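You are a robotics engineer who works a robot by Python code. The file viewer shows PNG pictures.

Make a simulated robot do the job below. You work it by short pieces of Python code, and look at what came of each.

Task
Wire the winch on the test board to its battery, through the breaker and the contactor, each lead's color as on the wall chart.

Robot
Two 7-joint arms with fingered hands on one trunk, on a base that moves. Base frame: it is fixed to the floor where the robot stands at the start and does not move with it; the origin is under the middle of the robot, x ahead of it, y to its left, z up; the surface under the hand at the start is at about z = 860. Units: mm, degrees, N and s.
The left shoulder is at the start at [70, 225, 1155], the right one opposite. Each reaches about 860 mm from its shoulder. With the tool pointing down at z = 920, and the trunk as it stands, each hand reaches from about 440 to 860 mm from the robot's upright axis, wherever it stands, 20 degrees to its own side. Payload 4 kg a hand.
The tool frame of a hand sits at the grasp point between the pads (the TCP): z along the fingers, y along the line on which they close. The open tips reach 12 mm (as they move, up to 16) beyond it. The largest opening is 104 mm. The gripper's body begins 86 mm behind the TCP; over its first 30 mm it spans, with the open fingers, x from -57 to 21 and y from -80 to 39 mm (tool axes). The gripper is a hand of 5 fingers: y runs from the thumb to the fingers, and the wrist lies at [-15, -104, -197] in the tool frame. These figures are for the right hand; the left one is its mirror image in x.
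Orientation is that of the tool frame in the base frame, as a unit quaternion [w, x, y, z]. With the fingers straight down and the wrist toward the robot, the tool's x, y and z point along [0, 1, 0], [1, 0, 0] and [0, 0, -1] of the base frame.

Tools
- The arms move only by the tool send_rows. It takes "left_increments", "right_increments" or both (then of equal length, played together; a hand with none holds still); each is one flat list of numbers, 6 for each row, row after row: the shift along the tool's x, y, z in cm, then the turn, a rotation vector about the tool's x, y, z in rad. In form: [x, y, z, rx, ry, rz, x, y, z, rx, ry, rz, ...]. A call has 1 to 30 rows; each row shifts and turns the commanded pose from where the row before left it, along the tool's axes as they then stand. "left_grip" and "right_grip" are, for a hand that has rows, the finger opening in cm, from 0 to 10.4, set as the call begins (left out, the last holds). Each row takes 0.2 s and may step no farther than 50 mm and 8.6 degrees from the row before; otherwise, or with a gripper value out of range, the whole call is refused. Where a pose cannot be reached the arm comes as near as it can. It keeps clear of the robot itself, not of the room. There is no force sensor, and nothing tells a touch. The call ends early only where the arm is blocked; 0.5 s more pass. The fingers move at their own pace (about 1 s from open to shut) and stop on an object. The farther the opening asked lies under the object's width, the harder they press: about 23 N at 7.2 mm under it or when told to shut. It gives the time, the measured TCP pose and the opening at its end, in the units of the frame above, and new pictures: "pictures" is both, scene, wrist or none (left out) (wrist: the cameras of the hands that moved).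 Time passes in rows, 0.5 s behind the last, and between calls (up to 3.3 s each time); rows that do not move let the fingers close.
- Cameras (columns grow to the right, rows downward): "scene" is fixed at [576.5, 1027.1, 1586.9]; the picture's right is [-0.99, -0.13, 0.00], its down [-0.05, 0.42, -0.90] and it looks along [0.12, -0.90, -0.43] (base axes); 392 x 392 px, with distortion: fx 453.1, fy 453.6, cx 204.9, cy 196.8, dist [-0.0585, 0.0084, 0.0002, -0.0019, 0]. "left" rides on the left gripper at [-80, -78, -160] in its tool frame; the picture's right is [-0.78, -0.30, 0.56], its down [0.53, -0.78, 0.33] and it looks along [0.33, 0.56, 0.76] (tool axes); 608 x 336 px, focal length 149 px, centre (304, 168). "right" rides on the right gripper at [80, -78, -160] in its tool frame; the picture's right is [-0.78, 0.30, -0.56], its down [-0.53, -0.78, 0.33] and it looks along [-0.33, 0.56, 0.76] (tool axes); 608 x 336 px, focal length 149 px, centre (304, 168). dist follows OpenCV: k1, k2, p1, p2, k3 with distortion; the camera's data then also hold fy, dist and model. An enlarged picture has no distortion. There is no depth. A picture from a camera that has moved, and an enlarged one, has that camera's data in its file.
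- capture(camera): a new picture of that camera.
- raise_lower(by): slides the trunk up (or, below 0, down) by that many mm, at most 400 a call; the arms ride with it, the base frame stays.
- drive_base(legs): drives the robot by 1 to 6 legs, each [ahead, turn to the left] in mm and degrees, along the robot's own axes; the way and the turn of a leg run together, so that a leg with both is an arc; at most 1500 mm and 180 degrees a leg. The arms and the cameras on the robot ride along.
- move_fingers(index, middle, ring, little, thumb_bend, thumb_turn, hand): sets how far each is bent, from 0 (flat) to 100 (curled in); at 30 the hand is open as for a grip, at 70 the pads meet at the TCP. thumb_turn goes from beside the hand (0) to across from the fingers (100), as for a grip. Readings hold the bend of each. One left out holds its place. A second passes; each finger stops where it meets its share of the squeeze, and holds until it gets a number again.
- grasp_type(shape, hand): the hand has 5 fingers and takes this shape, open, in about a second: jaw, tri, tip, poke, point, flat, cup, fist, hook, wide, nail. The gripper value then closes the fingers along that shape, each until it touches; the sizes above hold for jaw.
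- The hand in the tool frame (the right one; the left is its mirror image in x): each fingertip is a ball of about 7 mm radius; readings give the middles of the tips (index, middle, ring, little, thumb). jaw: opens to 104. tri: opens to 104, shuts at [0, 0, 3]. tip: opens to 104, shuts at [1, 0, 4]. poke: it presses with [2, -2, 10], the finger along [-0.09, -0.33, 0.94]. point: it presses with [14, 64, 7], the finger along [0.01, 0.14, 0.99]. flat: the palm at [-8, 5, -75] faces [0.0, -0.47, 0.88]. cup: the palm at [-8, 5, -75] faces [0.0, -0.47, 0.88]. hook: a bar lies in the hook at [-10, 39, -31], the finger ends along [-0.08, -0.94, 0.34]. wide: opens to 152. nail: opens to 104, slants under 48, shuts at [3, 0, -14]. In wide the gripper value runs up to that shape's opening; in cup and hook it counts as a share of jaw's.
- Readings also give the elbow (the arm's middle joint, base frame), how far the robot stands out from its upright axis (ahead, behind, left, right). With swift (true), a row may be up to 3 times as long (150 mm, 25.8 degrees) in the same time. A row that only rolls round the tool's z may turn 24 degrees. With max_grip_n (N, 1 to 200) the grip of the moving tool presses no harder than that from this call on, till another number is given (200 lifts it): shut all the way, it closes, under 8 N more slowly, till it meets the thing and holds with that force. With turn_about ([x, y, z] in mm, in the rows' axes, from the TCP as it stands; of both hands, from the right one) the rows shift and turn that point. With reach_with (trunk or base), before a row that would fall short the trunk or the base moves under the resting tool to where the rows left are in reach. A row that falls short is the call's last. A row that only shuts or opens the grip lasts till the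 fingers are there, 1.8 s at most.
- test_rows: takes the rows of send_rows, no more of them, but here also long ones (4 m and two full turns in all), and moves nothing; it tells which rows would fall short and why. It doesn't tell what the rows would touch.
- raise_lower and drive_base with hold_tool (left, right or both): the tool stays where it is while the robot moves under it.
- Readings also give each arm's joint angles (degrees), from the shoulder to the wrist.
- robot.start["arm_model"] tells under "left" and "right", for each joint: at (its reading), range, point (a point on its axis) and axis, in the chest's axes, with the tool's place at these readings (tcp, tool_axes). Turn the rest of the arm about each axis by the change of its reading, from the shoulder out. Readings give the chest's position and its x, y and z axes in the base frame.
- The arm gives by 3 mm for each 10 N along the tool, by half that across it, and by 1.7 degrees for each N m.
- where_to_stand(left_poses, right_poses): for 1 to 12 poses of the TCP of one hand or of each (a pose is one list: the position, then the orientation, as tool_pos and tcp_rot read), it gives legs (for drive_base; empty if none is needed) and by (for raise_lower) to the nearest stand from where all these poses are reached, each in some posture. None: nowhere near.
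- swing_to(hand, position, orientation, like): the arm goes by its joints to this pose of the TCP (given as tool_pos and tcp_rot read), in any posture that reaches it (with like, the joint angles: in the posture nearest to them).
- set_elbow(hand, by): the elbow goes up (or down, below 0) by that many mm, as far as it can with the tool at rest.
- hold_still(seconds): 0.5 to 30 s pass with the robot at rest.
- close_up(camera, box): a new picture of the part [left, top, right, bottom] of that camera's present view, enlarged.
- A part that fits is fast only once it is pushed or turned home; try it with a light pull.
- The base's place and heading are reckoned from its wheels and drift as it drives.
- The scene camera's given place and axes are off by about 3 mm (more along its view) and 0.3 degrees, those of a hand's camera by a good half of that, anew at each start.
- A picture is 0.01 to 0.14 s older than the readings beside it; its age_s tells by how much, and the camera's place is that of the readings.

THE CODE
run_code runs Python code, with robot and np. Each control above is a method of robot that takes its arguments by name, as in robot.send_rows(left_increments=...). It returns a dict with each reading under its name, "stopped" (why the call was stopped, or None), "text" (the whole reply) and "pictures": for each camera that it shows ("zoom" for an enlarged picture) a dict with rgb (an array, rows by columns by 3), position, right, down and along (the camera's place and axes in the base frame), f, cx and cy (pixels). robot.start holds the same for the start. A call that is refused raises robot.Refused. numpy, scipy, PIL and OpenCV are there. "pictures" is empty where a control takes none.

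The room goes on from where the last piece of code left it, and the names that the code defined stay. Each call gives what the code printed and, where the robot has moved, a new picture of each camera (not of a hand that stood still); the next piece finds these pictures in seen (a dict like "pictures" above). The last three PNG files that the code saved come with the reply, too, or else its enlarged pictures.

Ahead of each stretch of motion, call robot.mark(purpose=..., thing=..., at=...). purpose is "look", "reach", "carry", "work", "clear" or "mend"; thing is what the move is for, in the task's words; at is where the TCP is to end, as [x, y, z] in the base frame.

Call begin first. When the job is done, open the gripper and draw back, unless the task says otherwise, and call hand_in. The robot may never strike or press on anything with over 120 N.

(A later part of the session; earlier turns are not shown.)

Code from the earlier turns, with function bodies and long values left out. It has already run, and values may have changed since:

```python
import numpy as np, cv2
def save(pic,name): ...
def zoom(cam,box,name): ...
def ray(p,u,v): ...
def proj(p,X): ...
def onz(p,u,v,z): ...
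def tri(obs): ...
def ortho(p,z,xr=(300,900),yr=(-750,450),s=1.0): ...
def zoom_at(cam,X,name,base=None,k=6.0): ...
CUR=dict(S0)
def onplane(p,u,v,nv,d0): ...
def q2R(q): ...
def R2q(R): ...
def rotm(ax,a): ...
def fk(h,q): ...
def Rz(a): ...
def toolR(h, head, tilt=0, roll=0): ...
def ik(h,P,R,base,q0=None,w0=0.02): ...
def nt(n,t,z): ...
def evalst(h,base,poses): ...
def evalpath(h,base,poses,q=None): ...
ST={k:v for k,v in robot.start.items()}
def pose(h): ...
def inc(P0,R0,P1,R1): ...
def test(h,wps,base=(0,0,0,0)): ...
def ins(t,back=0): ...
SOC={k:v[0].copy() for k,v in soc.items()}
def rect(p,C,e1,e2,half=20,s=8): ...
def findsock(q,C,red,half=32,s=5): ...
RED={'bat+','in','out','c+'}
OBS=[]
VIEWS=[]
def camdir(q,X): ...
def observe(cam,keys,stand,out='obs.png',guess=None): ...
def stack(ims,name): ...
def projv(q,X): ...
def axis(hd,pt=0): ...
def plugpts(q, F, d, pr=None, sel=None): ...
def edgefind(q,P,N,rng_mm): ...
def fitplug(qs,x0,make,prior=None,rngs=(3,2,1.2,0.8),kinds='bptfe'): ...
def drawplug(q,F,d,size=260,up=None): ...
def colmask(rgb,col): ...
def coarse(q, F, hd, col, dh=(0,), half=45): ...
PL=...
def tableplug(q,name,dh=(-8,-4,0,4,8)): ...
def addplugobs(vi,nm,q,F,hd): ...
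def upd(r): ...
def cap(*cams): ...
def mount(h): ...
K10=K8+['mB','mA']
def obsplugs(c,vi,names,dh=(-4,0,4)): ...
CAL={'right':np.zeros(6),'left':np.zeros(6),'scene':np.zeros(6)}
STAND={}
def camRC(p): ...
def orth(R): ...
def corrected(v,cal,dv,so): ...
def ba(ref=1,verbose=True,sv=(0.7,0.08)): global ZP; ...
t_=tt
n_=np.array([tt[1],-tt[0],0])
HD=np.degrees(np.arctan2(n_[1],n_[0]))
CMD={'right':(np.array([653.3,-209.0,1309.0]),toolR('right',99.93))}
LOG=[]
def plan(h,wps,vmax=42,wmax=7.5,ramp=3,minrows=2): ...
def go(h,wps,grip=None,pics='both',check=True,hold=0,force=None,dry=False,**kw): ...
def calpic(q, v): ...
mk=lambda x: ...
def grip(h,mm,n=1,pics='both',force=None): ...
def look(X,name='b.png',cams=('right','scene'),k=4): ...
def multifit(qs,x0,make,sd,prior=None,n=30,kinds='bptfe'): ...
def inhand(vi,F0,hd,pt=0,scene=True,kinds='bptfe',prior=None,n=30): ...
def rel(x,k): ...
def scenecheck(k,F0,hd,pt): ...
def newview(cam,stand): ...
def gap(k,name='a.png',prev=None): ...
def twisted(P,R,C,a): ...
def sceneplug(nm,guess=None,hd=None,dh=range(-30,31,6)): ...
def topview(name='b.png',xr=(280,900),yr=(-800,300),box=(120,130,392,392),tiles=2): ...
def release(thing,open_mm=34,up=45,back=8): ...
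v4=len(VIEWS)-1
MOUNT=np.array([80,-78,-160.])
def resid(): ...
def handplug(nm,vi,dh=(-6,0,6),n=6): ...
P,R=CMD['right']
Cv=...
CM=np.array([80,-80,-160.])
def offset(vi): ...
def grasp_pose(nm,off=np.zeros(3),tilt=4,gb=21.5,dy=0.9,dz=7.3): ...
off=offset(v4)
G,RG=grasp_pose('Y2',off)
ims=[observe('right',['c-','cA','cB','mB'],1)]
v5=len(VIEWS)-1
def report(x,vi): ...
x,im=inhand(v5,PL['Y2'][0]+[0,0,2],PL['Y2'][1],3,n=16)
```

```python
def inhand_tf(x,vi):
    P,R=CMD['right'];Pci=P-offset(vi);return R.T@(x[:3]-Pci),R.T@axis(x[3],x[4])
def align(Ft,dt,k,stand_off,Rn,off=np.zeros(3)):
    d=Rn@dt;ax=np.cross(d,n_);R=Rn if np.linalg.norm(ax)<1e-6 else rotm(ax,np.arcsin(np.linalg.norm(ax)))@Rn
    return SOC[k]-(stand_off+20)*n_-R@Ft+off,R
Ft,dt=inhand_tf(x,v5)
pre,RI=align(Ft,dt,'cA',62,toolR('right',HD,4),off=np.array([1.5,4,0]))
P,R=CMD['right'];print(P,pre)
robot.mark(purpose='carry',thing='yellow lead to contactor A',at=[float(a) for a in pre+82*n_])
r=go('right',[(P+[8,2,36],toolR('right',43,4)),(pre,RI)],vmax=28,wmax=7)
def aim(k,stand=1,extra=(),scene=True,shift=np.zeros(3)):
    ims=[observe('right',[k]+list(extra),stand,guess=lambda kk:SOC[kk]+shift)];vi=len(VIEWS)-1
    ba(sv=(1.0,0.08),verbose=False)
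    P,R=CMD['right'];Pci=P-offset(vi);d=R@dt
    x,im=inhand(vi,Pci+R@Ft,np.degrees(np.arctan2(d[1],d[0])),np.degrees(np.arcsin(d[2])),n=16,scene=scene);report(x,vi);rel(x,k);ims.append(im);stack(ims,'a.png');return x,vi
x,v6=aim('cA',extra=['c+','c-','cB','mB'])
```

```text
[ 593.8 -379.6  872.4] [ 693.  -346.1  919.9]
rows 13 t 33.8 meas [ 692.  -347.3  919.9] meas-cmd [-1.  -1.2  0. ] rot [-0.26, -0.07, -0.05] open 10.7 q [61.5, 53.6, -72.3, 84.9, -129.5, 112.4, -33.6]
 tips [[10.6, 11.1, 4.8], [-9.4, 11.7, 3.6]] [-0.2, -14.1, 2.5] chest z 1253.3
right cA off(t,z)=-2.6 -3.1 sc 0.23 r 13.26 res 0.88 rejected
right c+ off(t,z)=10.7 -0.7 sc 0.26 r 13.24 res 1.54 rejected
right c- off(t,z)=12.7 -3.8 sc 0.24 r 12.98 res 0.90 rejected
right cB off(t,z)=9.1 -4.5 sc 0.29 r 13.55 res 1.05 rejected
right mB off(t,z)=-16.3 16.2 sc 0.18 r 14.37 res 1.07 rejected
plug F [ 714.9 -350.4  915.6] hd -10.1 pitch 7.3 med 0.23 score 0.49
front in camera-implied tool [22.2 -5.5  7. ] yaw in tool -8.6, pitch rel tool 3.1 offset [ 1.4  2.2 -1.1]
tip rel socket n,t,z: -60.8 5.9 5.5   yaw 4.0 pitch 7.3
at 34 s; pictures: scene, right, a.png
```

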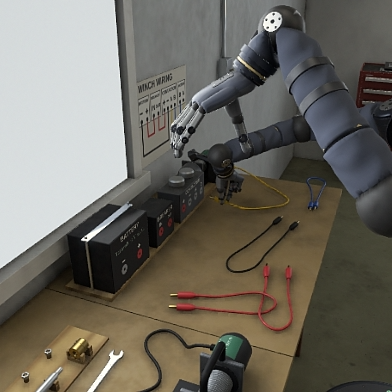

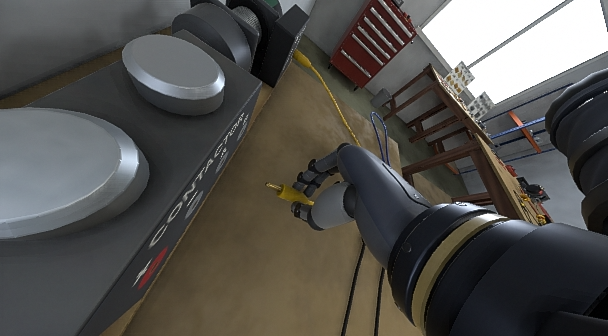

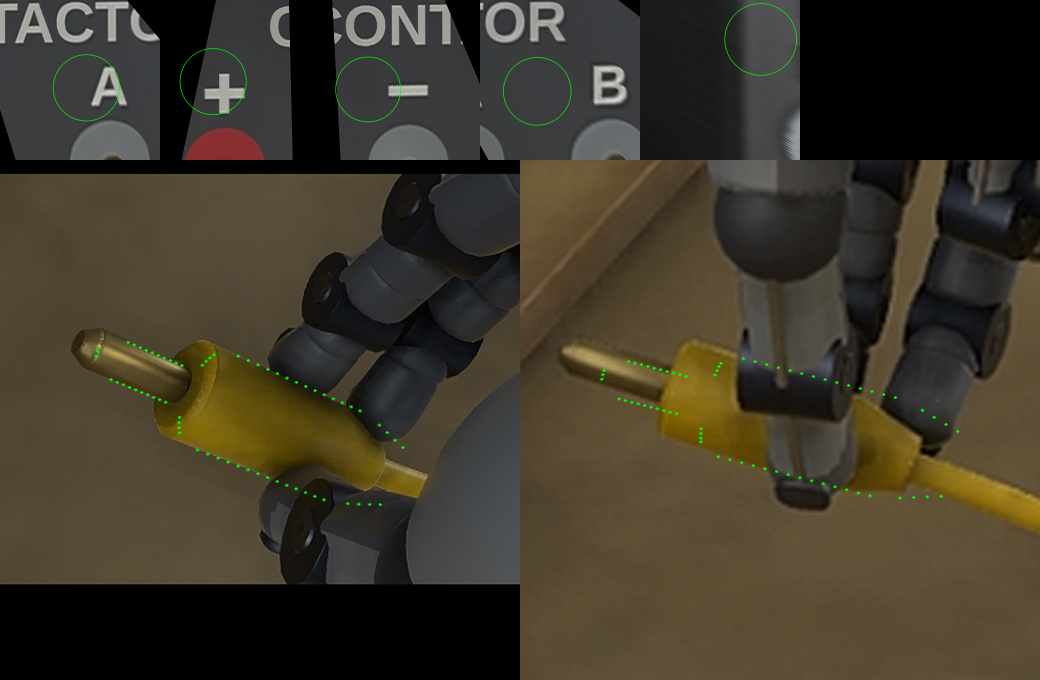

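```python
VIEWS.pop()
def observe(cam,keys,stand,guess=None,shifts=(0,-1.5,1.5,-3,3,-5,5)):
    v=newview(cam,stand);v['dv']=np.zeros(6);p=calpic(CUR[cam],v);H,W=p['rgb'].shape[:2]
    VIEWS.append(v);vi=len(VIEWS)-1;ims=[];last=0
    for k in keys:
        C=SOC[k]
        if (C-p['position'])@p['along']<20 or (C-p['position'])@n_<12: continue
        u,w=proj(p,C)
        if not(6<u<W-6 and 6<w<H-6): continue
        q=calpic(zoom_at(cam,C,'tmp',base={cam:p}),v);best=None
        for sh in (last,)+tuple(shifts):
            o=findsock(q,C+sh*n_,k in RED)
            if best is None or o[1]>best[1][1]: best=(sh,o)
            if o[1]>0.85 and abs((o[0]-C)[2])<8: break
        sh,(X,sc,r,res,vis)=best
        ok=sc>0.75 and res<0.3 and 12.6<r<14.5
        print(cam,k,'sh %.1f off(t,z)=%.1f %.1f sc %.2f r %.2f res %.2f'%(sh,(X-C)@t_,(X-C)[2],sc,r,res),'OK' if ok else 'rejected')
        if ok: OBS.append(dict(v=vi,k=k,xy=camdir(q,X)));last=sh
        ims.append(cv2.resize(vis,(160,160),interpolation=cv2.INTER_AREA))
    return np.hstack(ims) if ims else None
Ft=Ft+[6,-3,-3];dt=np.array([1,-0.14,-0.08]);dt/=np.linalg.norm(dt)
x,v6=aim('cA',extra=['c+','c-','cB'])
print(VIEWS[v6]['dv'])
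```

```text
right cA sh -3.0 off(t,z)=0.7 -0.5 sc 0.88 r 13.60 res 0.05 OK
right c+ sh -3.0 off(t,z)=0.9 -1.4 sc 0.92 r 13.68 res 0.03 OK
right c- sh -3.0 off(t,z)=0.7 -1.2 sc 0.88 r 13.65 res 0.01 OK
right cB sh -3.0 off(t,z)=0.4 -1.0 sc 0.87 r 13.63 res 0.03 OK
plug F [ 722.2 -351.5  917.3] hd -8.6 pitch 11.3 med 0.09 score 0.72
front in camera-implied tool [27.3 -6.4  6.1] yaw in tool -10.0, pitch rel tool 7.1 offset [-1.   2.6 -1.5]
tip rel socket n,t,z: -53.1 6.1 8.4   yaw 5.5 pitch 11.3
[-1.1 -1.1 -0.6  0.  -0.   0. ]
at 34 s; pictures: a.png
```

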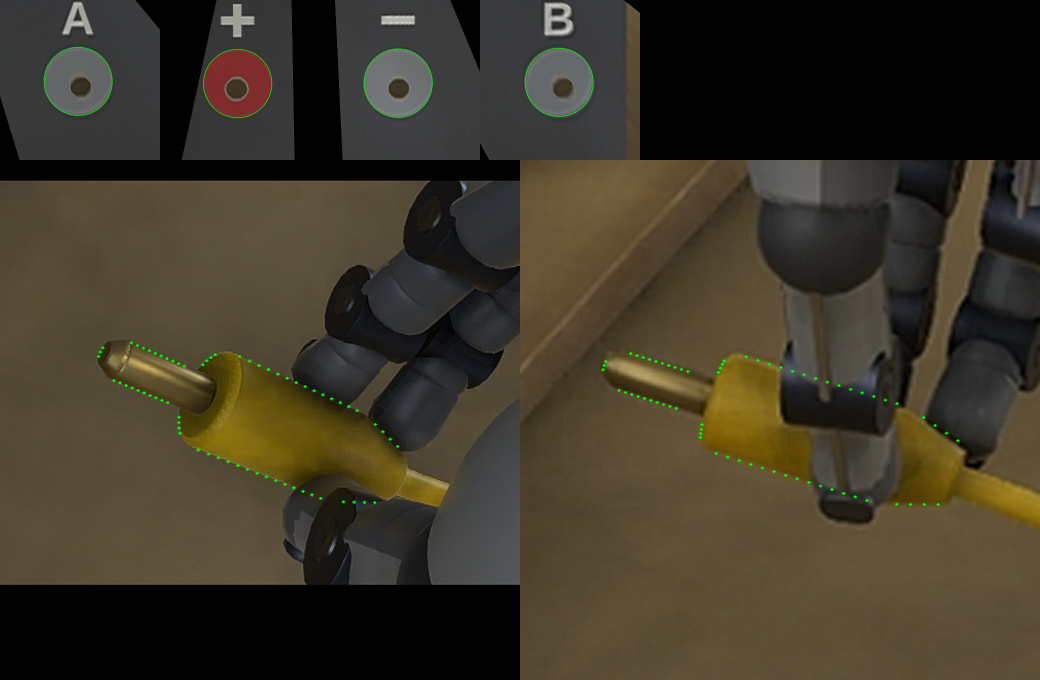

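```python
def aligned(x,k,tipn):
    # hand pose that puts the held pin on the socket's axis, its tip tipn beyond the mouth
    P,R=CMD['right'];d=axis(x[3],x[4]);ax=np.cross(d,n_);Q=rotm(ax,np.arcsin(np.linalg.norm(ax)))
    return SOC[k]+(tipn-20)*n_+Q@(P-x[:3]),Q@R
A1=aligned(x,'cA',-20);A2=aligned(x,'cA',-5);A3=aligned(x,'cA',16)
print(A1[0],A2[0])
go('right',[A1,A2,A3],dry=True,vmax=18,wmax=5)
base=(112.1,9.2,9.93,1255)
for A in(A1,A3): print(ik('right',A[0],A[1],base,ST['right_joint angles']))
```

```text
[ 725.3 -355.7  921.1] [ 739.9 -359.4  921.1]
8 every row is in reach
right fingertips at the last pose, as now bent (base frame): [[763.0, -379.0, 916.0], [746.0, -371.0, 920.0], [747.0, -352.0, 989.0], [737.0, -346.0, 995.0], [765.0, -352.0, 918.0]]
(array([  87.5,   41.7, -115.1,   58.2,  -97.1,  100. ,  -41.6]), np.float64(0.00976559937831943), np.float64(15.010608016564191))
(array([  83.8,   34.8, -111.5,   41.1,  -99.6,   99.6,  -51.4]), np.float64(0.009956249743653337), np.float64(15.409899386194596))
at 34 s; pictures: scene
```

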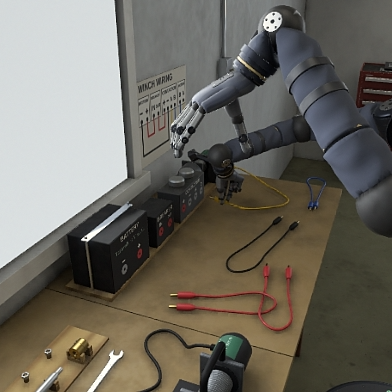

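```python
Ft,dt=inhand_tf(x,v6);off6=offset(v6)
A1=aligned(x,'cA',-24);A2=aligned(x,'cA',-8)
r=go('right',[A1,A2],vmax=18,wmax=5,ramp=1.5)
resid()
def atmouth(k,tipn,vi,offp):
    # in-hand pose from the hand camera (ray and direction), place from the scene camera
    P,R=CMD['right'];v=VIEWS[vi];Rv,Cv=corrected(v,CAL['right'],v['dv'],STAND.get(v['stand']))
    Rc=v['Rcmd'].T@Rv;C=P-offp+R@CM;Rn=R@Rc
    F0=SOC[k]+(tipn-20)*n_
    q=dict(zoom_at('right',F0,'m_r'));q.update(position=C,right=Rn[:,0],down=Rn[:,1],along=Rn[:,2])
    qs=calpic(zoom_at('scene',F0,'m_s'),VIEWS[2])
    xx,med,sc=multifit([q,qs],[*F0,HD,0],lambda x:(x[:3],axis(x[3],x[4])),[1.5,1.5,1.5,3,3],None,14)
    print('score %.2f'%sc);rel(xx,k)
    return xx,np.hstack([drawplug(a,xx[:3],axis(xx[3],xx[4]),600) for a in(q,qs)])
VIEWS[v6]['Rcmd']=LOG[-2]['cmd'][1]
x2,im=atmouth('cA',-8,v6,off6);stack([im],'a.png')
y,im=scenecheck('cA',SOC['cA']-28*n_,HD,0)
look(SOC['cA']-20*n_)
```

```text
rows 5 t 35.3 meas [ 735.5 -358.8  922.4] meas-cmd [-1.5 -0.2  1.3] rot [-0.08, -0.12, 0.15] open 9.2 q [73.3, 41.8, -84.4, 54.0, -119.4, 110.2, -47.8]
 tips [[8.7, 11.7, 4.3], [-9.4, 11.1, 4.0]] [1.3, -15.6, 3.1] chest z 1256.1
resid tool [-1.5 -0.2  1.3] cam [-2.5 -0.2  1.9]
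score 0.56
tip rel socket n,t,z: -7.7 -0.3 4.6   yaw -1.5 pitch 3.9
scene: shift along n 1.2, across 2.8 (dir [-0.46, 0.89]), pitch 4.6 score 0.80 | tip rel socket n -6.8 across 4.2
at 35 s; pictures: scene, right, a.png, b.png
```

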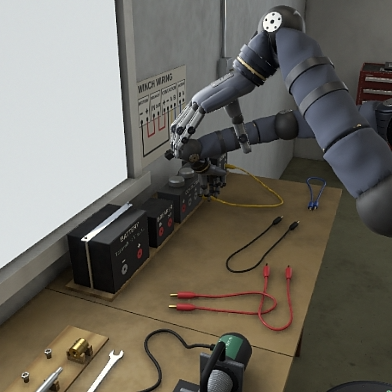

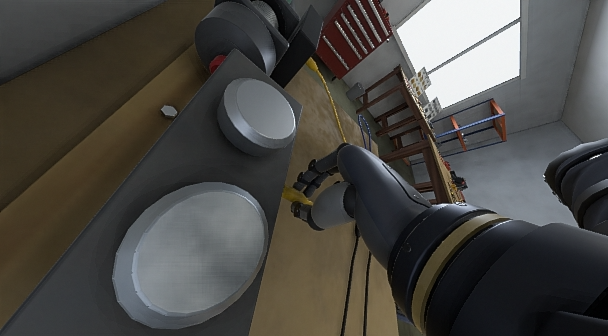

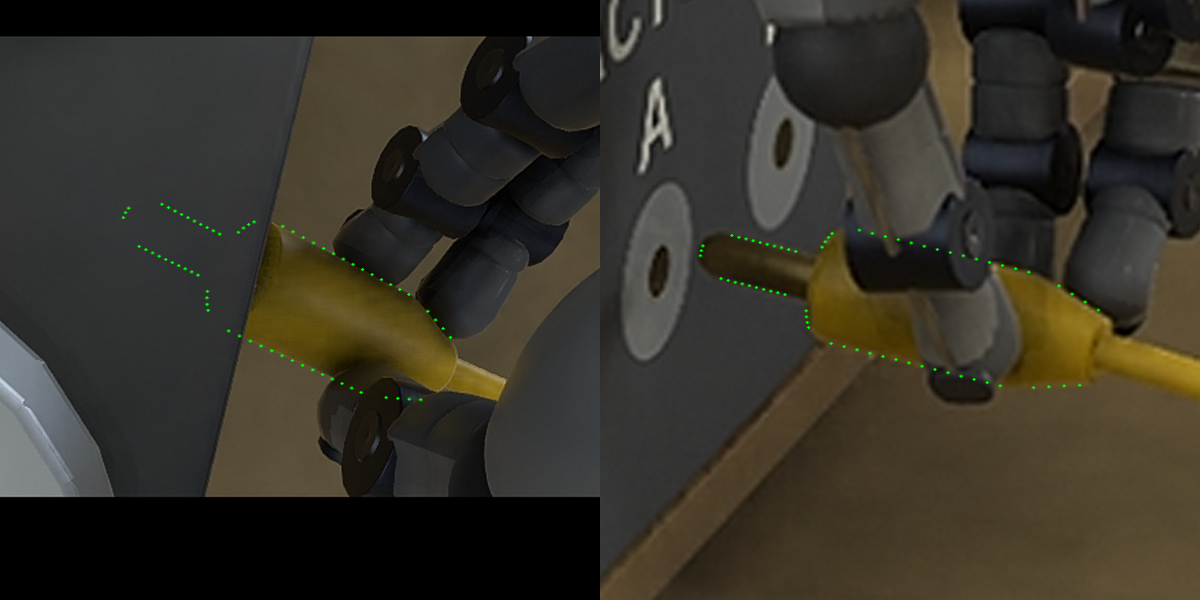

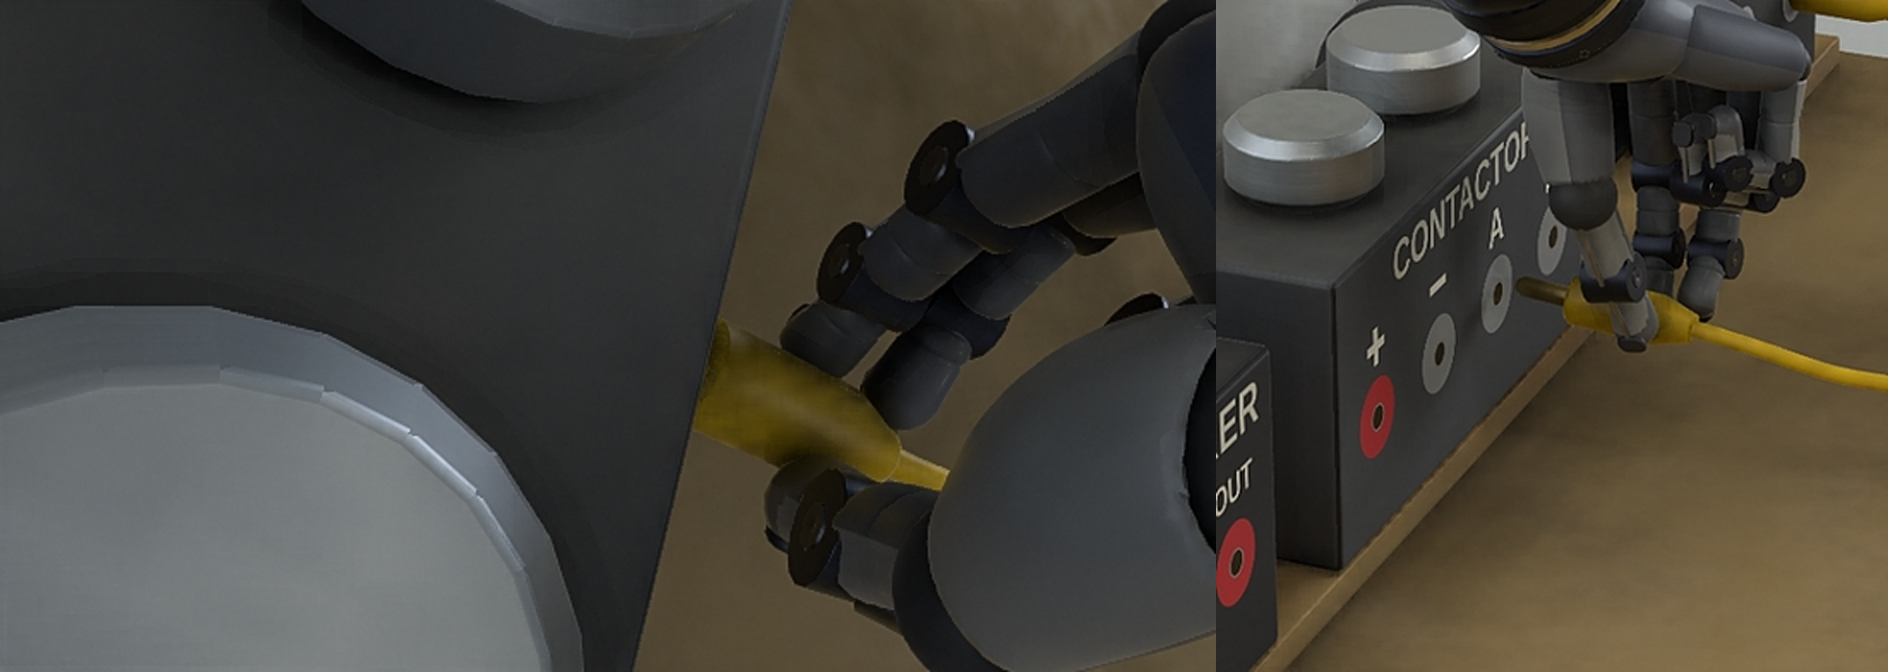

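```python
def aligned2(x,k,tipn,frac=1.0,dz=0.,dt_=0.):
    P,R=CMD['right'];d=axis(x[3],x[4]);T=x[:3]+20*d;ax=np.cross(d,n_);Q=rotm(ax,frac*np.arcsin(np.linalg.norm(ax)))
    return SOC[k]+tipn*n_+dt_*t_+[0,0,dz]+Q@(P-T),Q@R
x2[:3]+=0.5*n_
A1=aligned2(x2,'cA',-3,0.6,-0.6);A2=aligned2(x2,'cA',7,0.6,-0.6)
robot.mark(purpose='work',thing='press yellow plug into contactor A',at=[float(a) for a in A2[0]+13*n_])
r=go('right',[A1,A2],vmax=6,wmax=3,ramp=1)
g=gap('cA');stack([g],'a.png');look(SOC['cA']-20*n_)
```

```text
rows 4 t 36.6 meas [ 749.  -363.7  917.1] meas-cmd [-1.8 -1.1 -0.8] rot [0.01, -0.04, -0.18] open 9.1 q [74.1, 36.7, -85.6, 42.8, -120.1, 108.4, -55.0]
 tips [[8.7, 11.7, 4.3], [-9.0, 10.6, 3.2]] [-0.3, -15.3, 3.1] chest z 1256.7
at 37 s; pictures: scene, right, a.png, b.png
```

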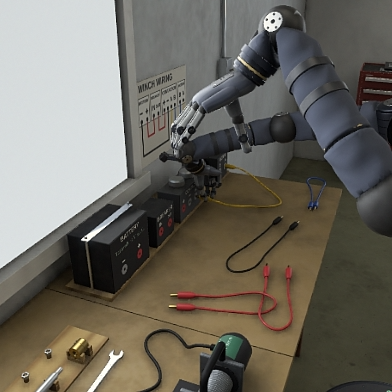

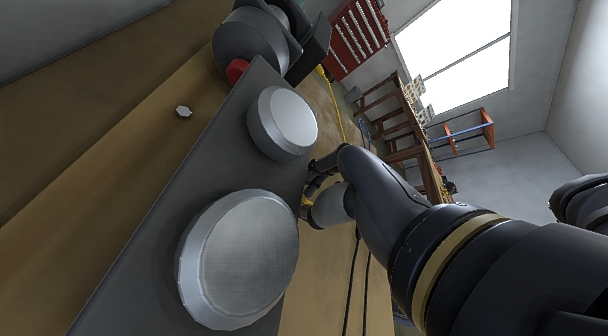

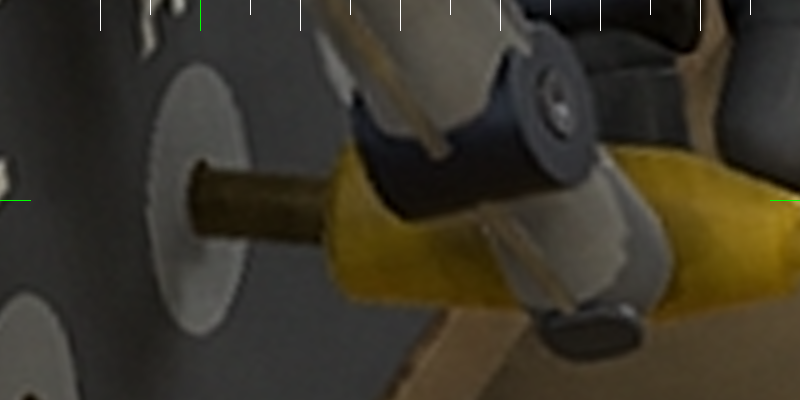

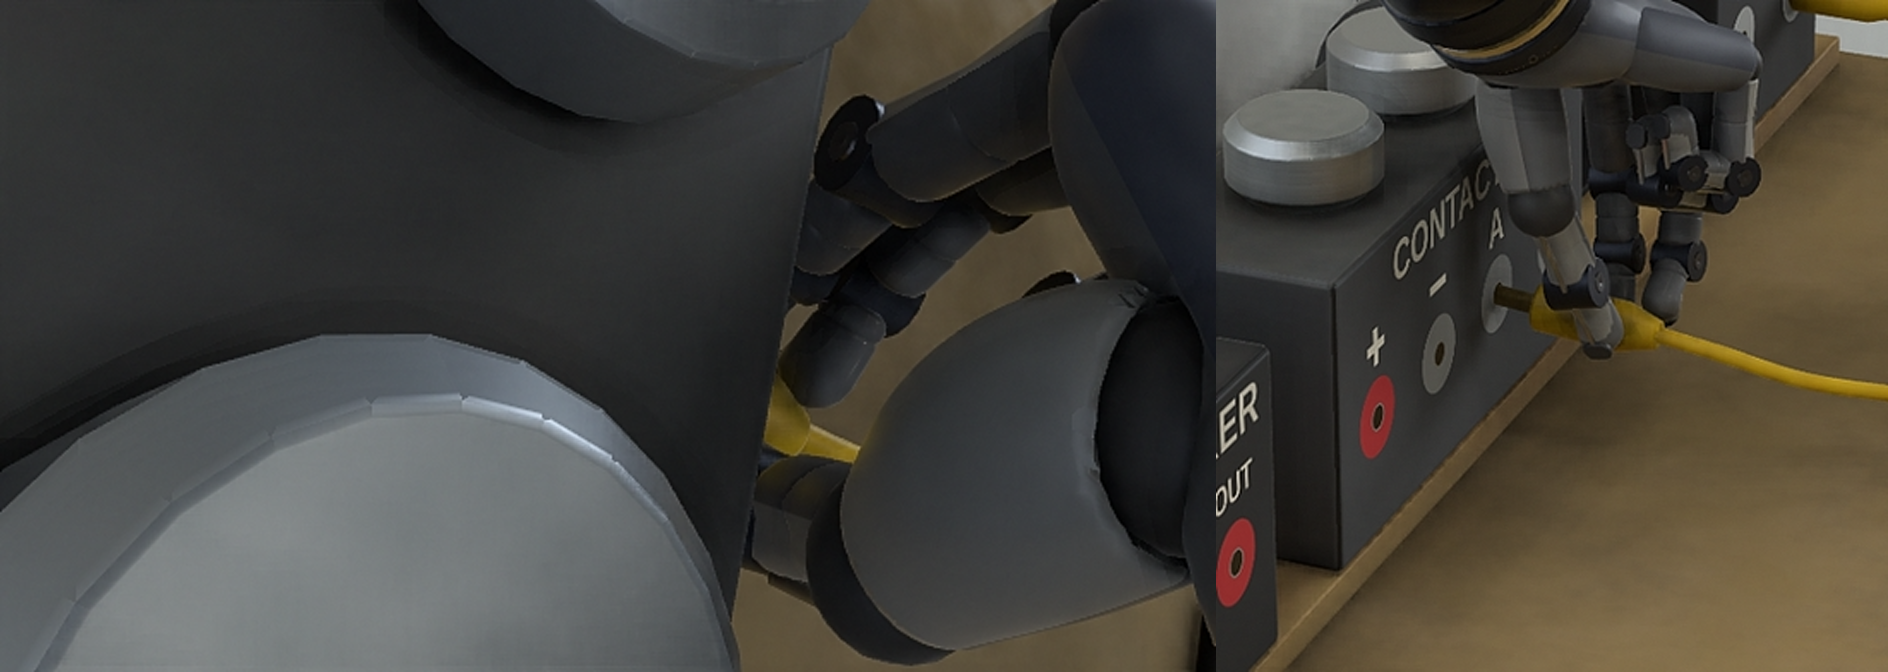

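```python
P,R=CMD['right']
def about(P,R,C,Q): return C+Q@(P-C),Q@R
P1=P+7*n_+[0,0,1.6]
C1=SOC['cA']-(8+25)*n_
Q=Rz(3)@rotm(t_,np.radians(-5))
P2,R2=about(P1,R,C1,Q);P2=P2+6*n_
r=go('right',[(P1,R),(P2,R2)],vmax=4.5,wmax=3,ramp=1,grip=0)
g1=gap('cA');stack([g,g1],'a.png');look(SOC['cA']-20*n_)
```

```text
rows 5 t 38.1 meas [ 755.7 -365.7  919.5] meas-cmd [-7.1  0.   0.2] rot [0.0, 0.61, -0.19] open 7.1 q [74.1, 39.4, -86.0, 48.9, -121.8, 105.4, -52.4]
 tips [[6.7, 10.6, 5.2], [-7.5, 9.9, 3.4]] [-2.2, -12.5, 2.4] chest z 1256.0
at 38 s; pictures: scene, right, a.png, b.png
```

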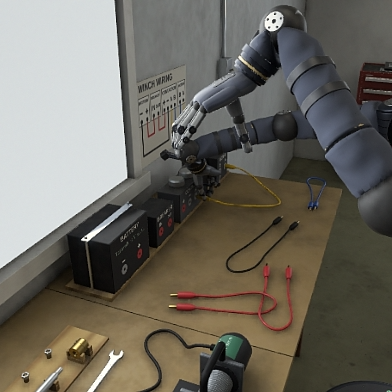

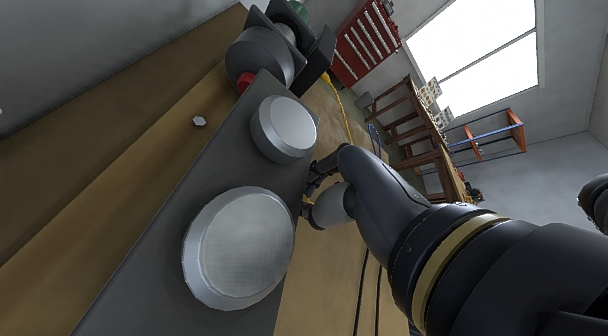

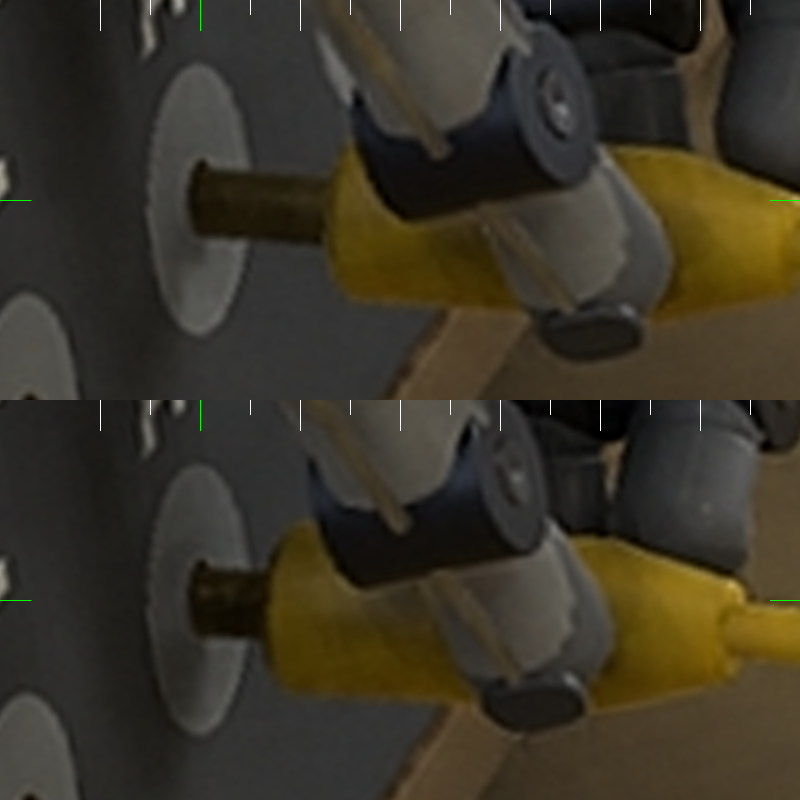

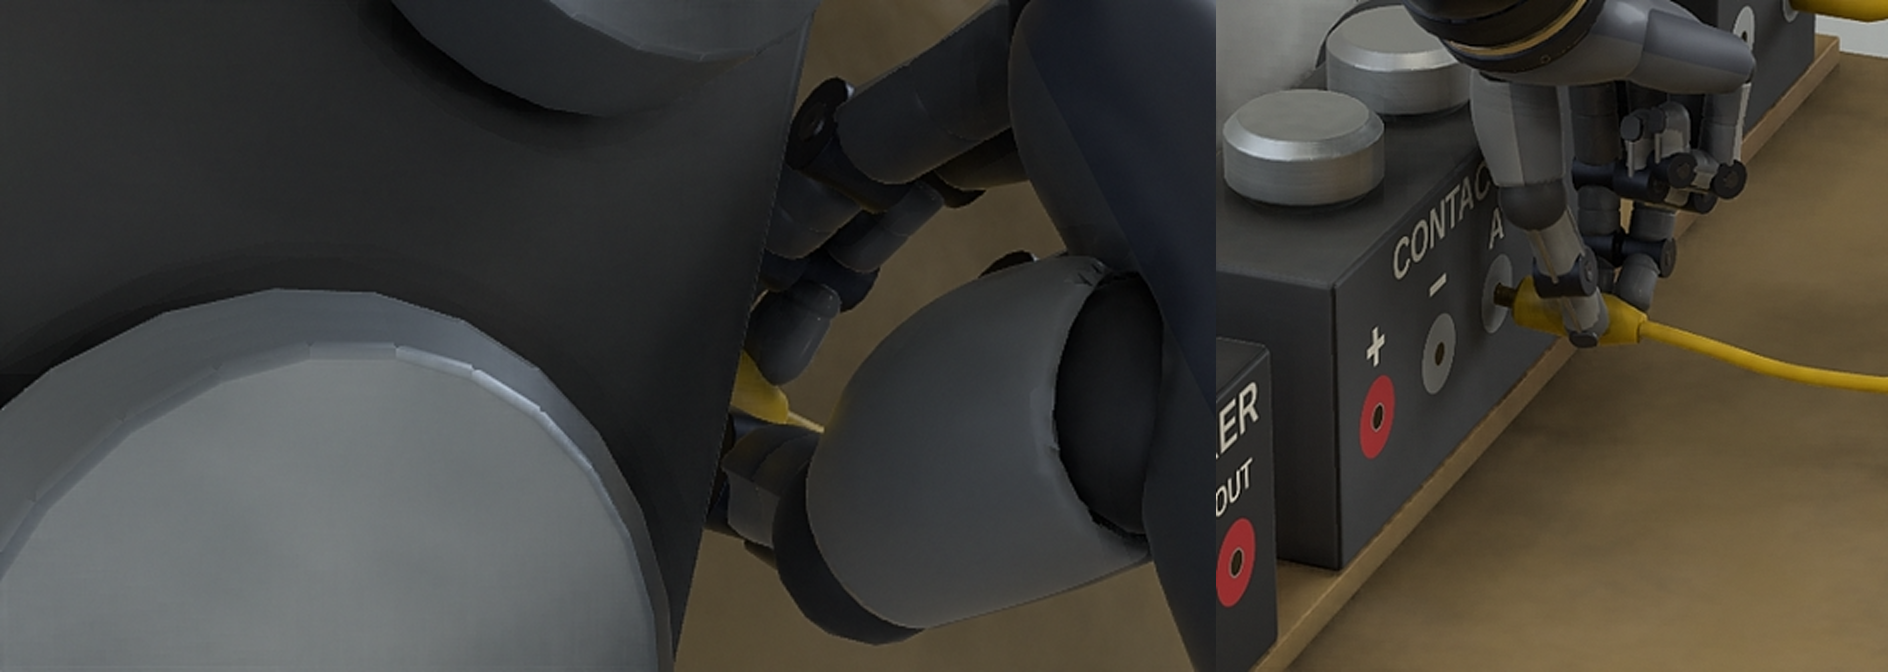

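```python
P,R=CMD['right']
C1=SOC['cA']+(5-9-25)*n_+1.5*t_
P1,R1=about(P,R,C1,Rz(2)@rotm(t_,np.radians(-4)));P1=P1+[0,0,1.0]
Cx=C1+[0,0,0.5]
W=[twisted(P1+2*n_,R1,Cx,6),twisted(P1+7*n_,R1,Cx,-6),(P1+10*n_,R1)]
r=go('right',W,vmax=3,wmax=3.2,ramp=1)
g2=gap('cA');stack([g1,g2],'a.png');look(SOC['cA']-20*n_)
```

```text
rows 9 t 40.4 meas [ 767.4 -368.1  921.7] meas-cmd [-4.7  0.   1.5] rot [-0.25, 0.17, 0.19] open 7.1 q [74.1, 41.3, -86.3, 53.0, -123.9, 102.7, -50.2]
 tips [[5.6, 10.5, 4.0], [-8.9, 10.3, 3.1]] [-1.9, -11.4, 2.0] chest z 1257.1
at 40 s; pictures: scene, right, a.png, b.png
```

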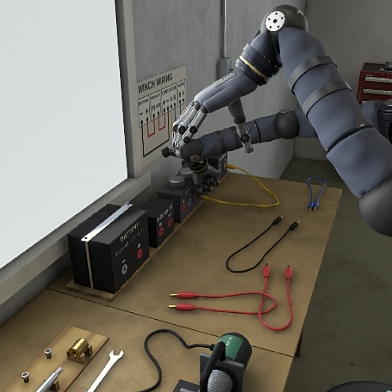

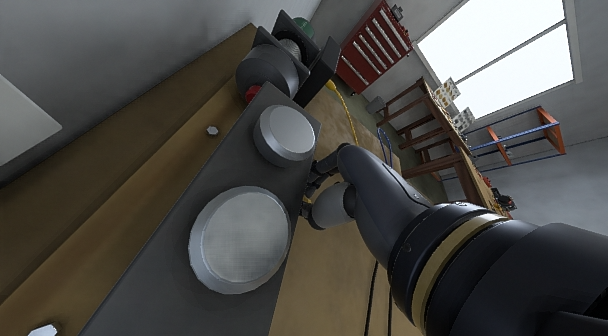

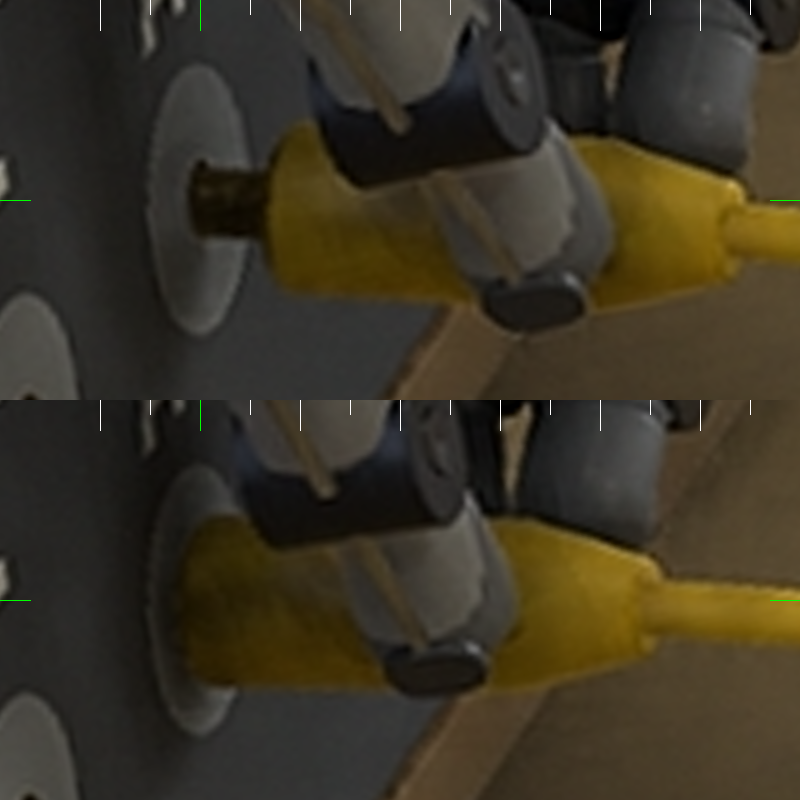

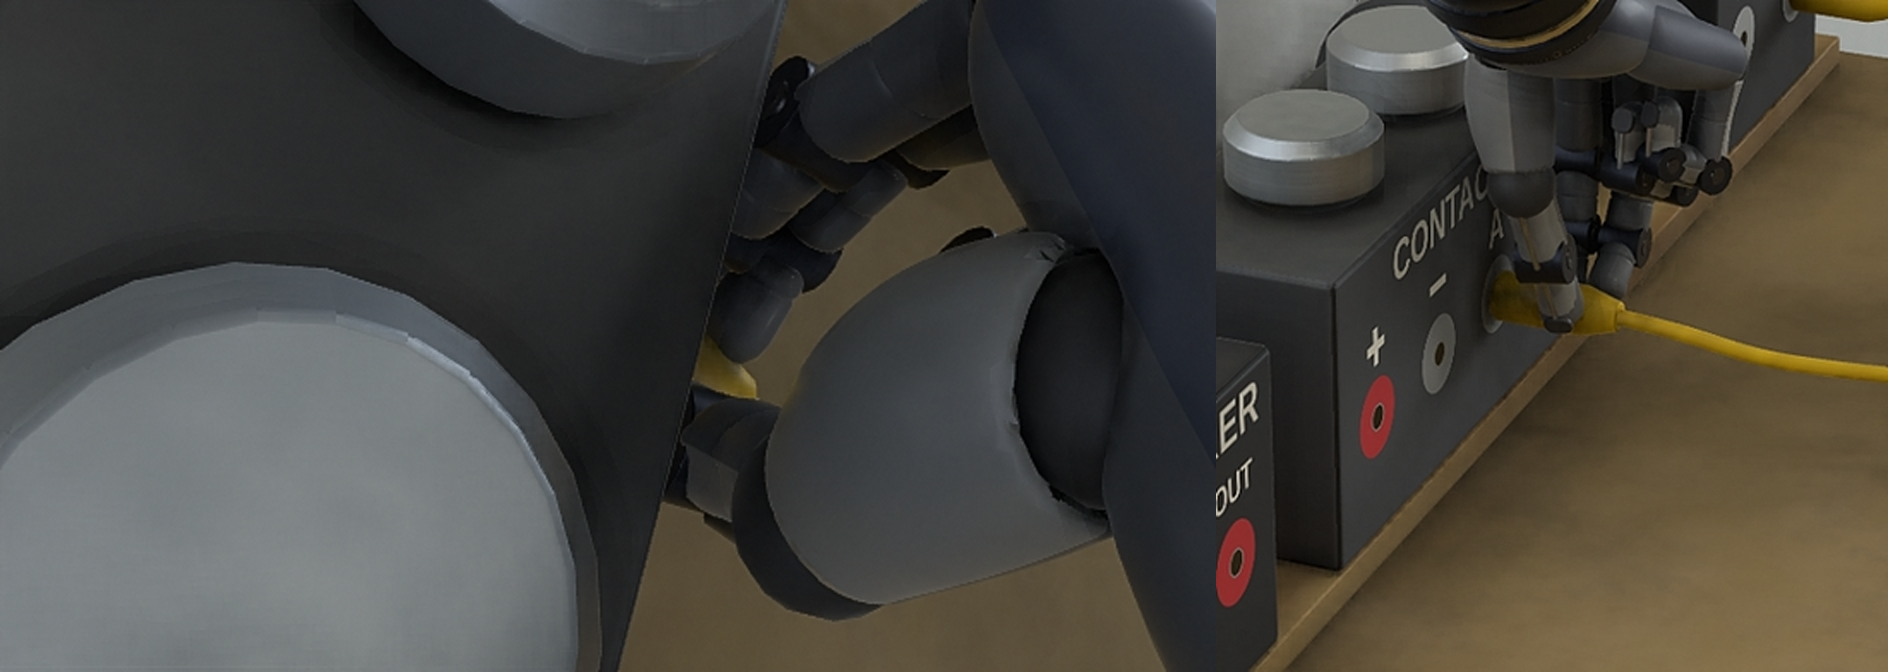

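```python
P,R=CMD['right']
r=go('right',[twisted(P+2*n_,R,Cx,3),(P+3.5*n_,R)],vmax=2.5,wmax=3.2,ramp=1)
g3=gap('cA');stack([g2,g3,gap('mA')],'a.png')
```

```text
rows 3 t 41.4 meas [ 767.9 -368.3  921.9] meas-cmd [-7.6  0.7  1.7] rot [-0.12, 0.26, 0.19] open 6.8 q [74.2, 41.0, -86.3, 52.4, -123.8, 102.5, -50.7]
 tips [[7.4, 10.2, 3.8], [-8.9, 10.3, 3.1]] [-2.5, -13.0, 2.2] chest z 1255.9
at 41 s; pictures: scene, a.png
```

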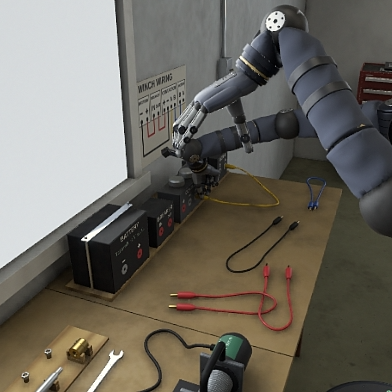

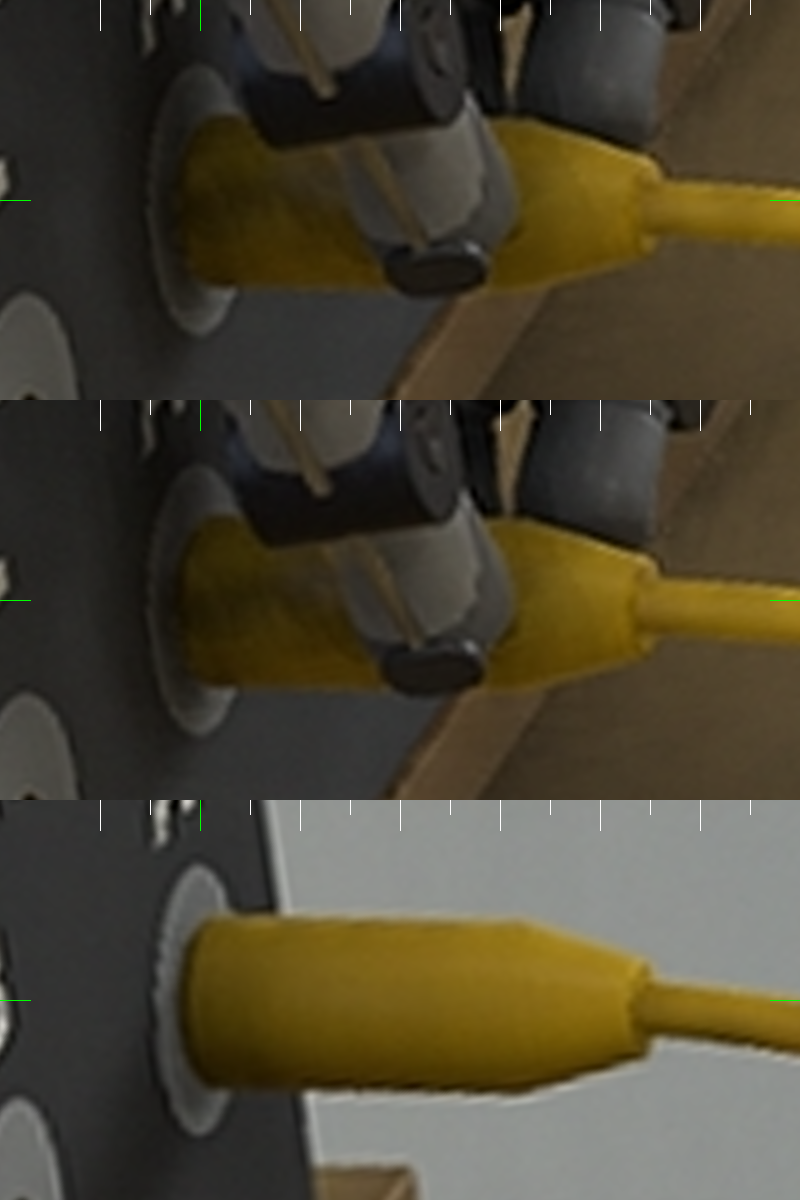

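```python
P,R=CMD['right']
robot.mark(purpose='work',thing='light pull on yellow plug in contactor A',at=[float(a) for a in P-10.5*n_])
r=go('right',[(P-10.5*n_,R)],vmax=4,ramp=1)
g4=gap('cA');stack([g3,g4],'a.png')
topview()
```

```text
rows 4 t 42.6 meas [ 765.7 -367.8  922.6] meas-cmd [ 0.4 -1.4  2.4] rot [-0.17, -0.08, -0.06] open 6.3 q [74.1, 42.3, -86.2, 55.3, -123.8, 103.3, -48.8]
 tips [[8.7, 9.4, 3.9], [-9.8, 9.5, 3.3]] [-2.7, -12.5, 2.5] chest z 1257.0
at 43 s; pictures: scene, left, a.png, b.png
```

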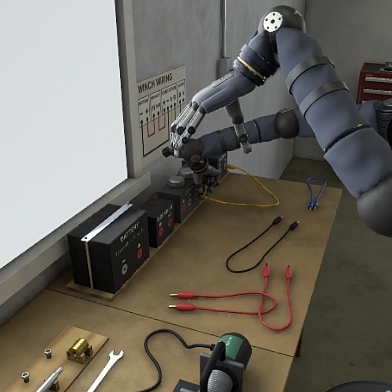

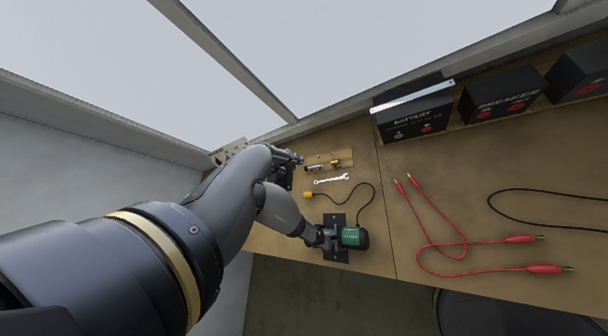

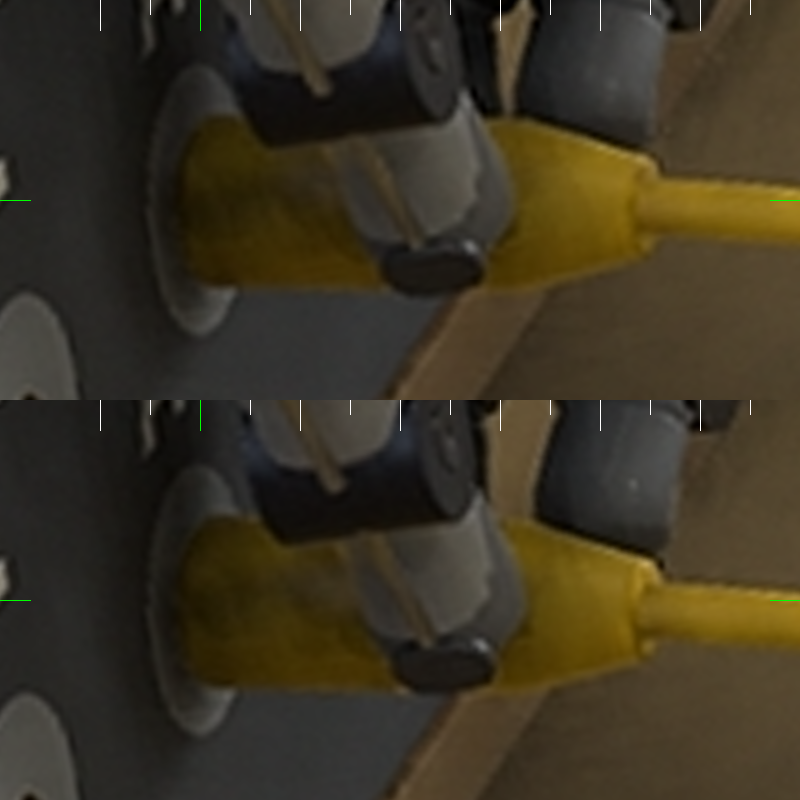

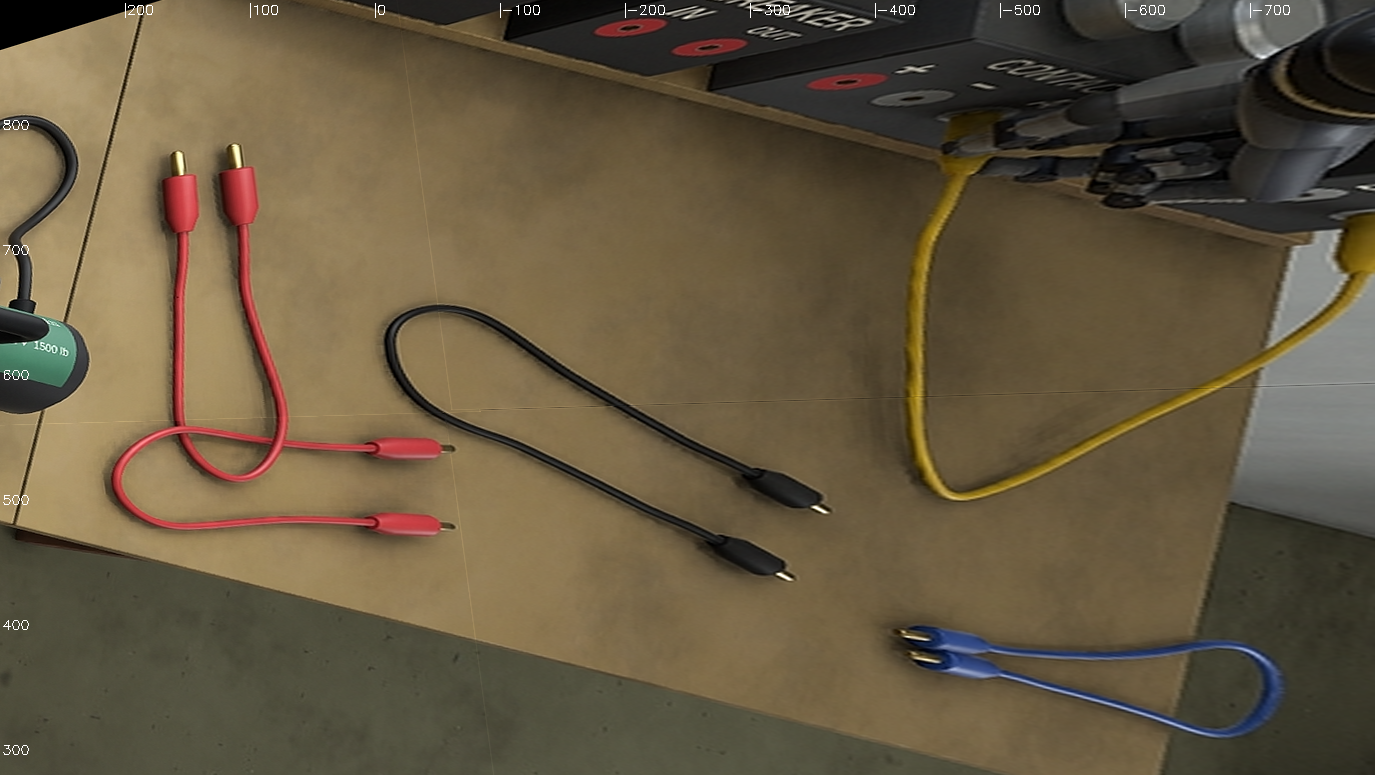

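```python
F1,h1=PL['B1'];u_=axis(h1);RB=toolR('right',h1,2);w_=RB[:,1].copy();w_[2]=0
def uw(u,w,z): return np.array([*(F1+u*u_+w*w_)[:2],z])
THY=25.0
P,R=CMD['right'];Pr=P+[0,0,45]-10*n_
hov=uw(17,-15+THY,ZP+7+32)
W=[(0.5*(Pr+hov)+[0,0,45],toolR('right',30,2)),(hov,RB)]
print(test('right',[(Pr,R)]+W+[(uw(17,-15+THY,ZP+7),RB),(uw(6,32+THY,ZP+7),RB)]))
release('yellow plug in contactor A',open_mm=36,back=10)
robot.mark(purpose='reach',thing='blue lead',at=[float(a) for a in uw(17,-15+THY,ZP+7)])
r=go('right',W,vmax=42);resid()
ims=[gap('cA'),observe('right',K10[:6]+['cB','mB'],1)];v7=len(VIEWS)-1
stack(ims,'a.png');look(uw(0,0,ZP))
```

```text
every row is in reach
right fingertips at the last pose, as now bent (base frame): [[458.0, -427.0, 867.0], [456.0, -446.0, 867.0], [439.0, -462.0, 935.0], [436.0, -473.0, 939.0], [436.0, -435.0, 869.0]]
released t 45.0 open 34.9 [-1.  -1.1  1.4]
rows 16 t 48.4 meas [ 403.6 -418.5  903.4] meas-cmd [-1.  -2.1 -0.9] rot [0.12, 0.0, 0.09] open 34.9 q [72.9, 130.3, -123.2, 135.1, -165.1, 23.7, -108.8]
 tips [[9.2, 25.2, 4.1], [-9.6, 24.6, 4.3]] [0.2, -25.8, 3.4] chest z 1256.7
resid tool [-1.  -2.1 -0.9] cam [-3.6 -2.2  1.2]
right c- sh 0.0 off(t,z)=1.0 1.8 sc 0.92 r 13.57 res 0.02 OK
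right cB sh 0.0 off(t,z)=1.2 1.7 sc 0.94 r 13.56 res 0.04 OK
right mB sh 0.0 off(t,z)=1.9 1.6 sc 0.96 r 13.52 res 0.03 OK
at 48 s; pictures: scene, right, a.png, b.png
```

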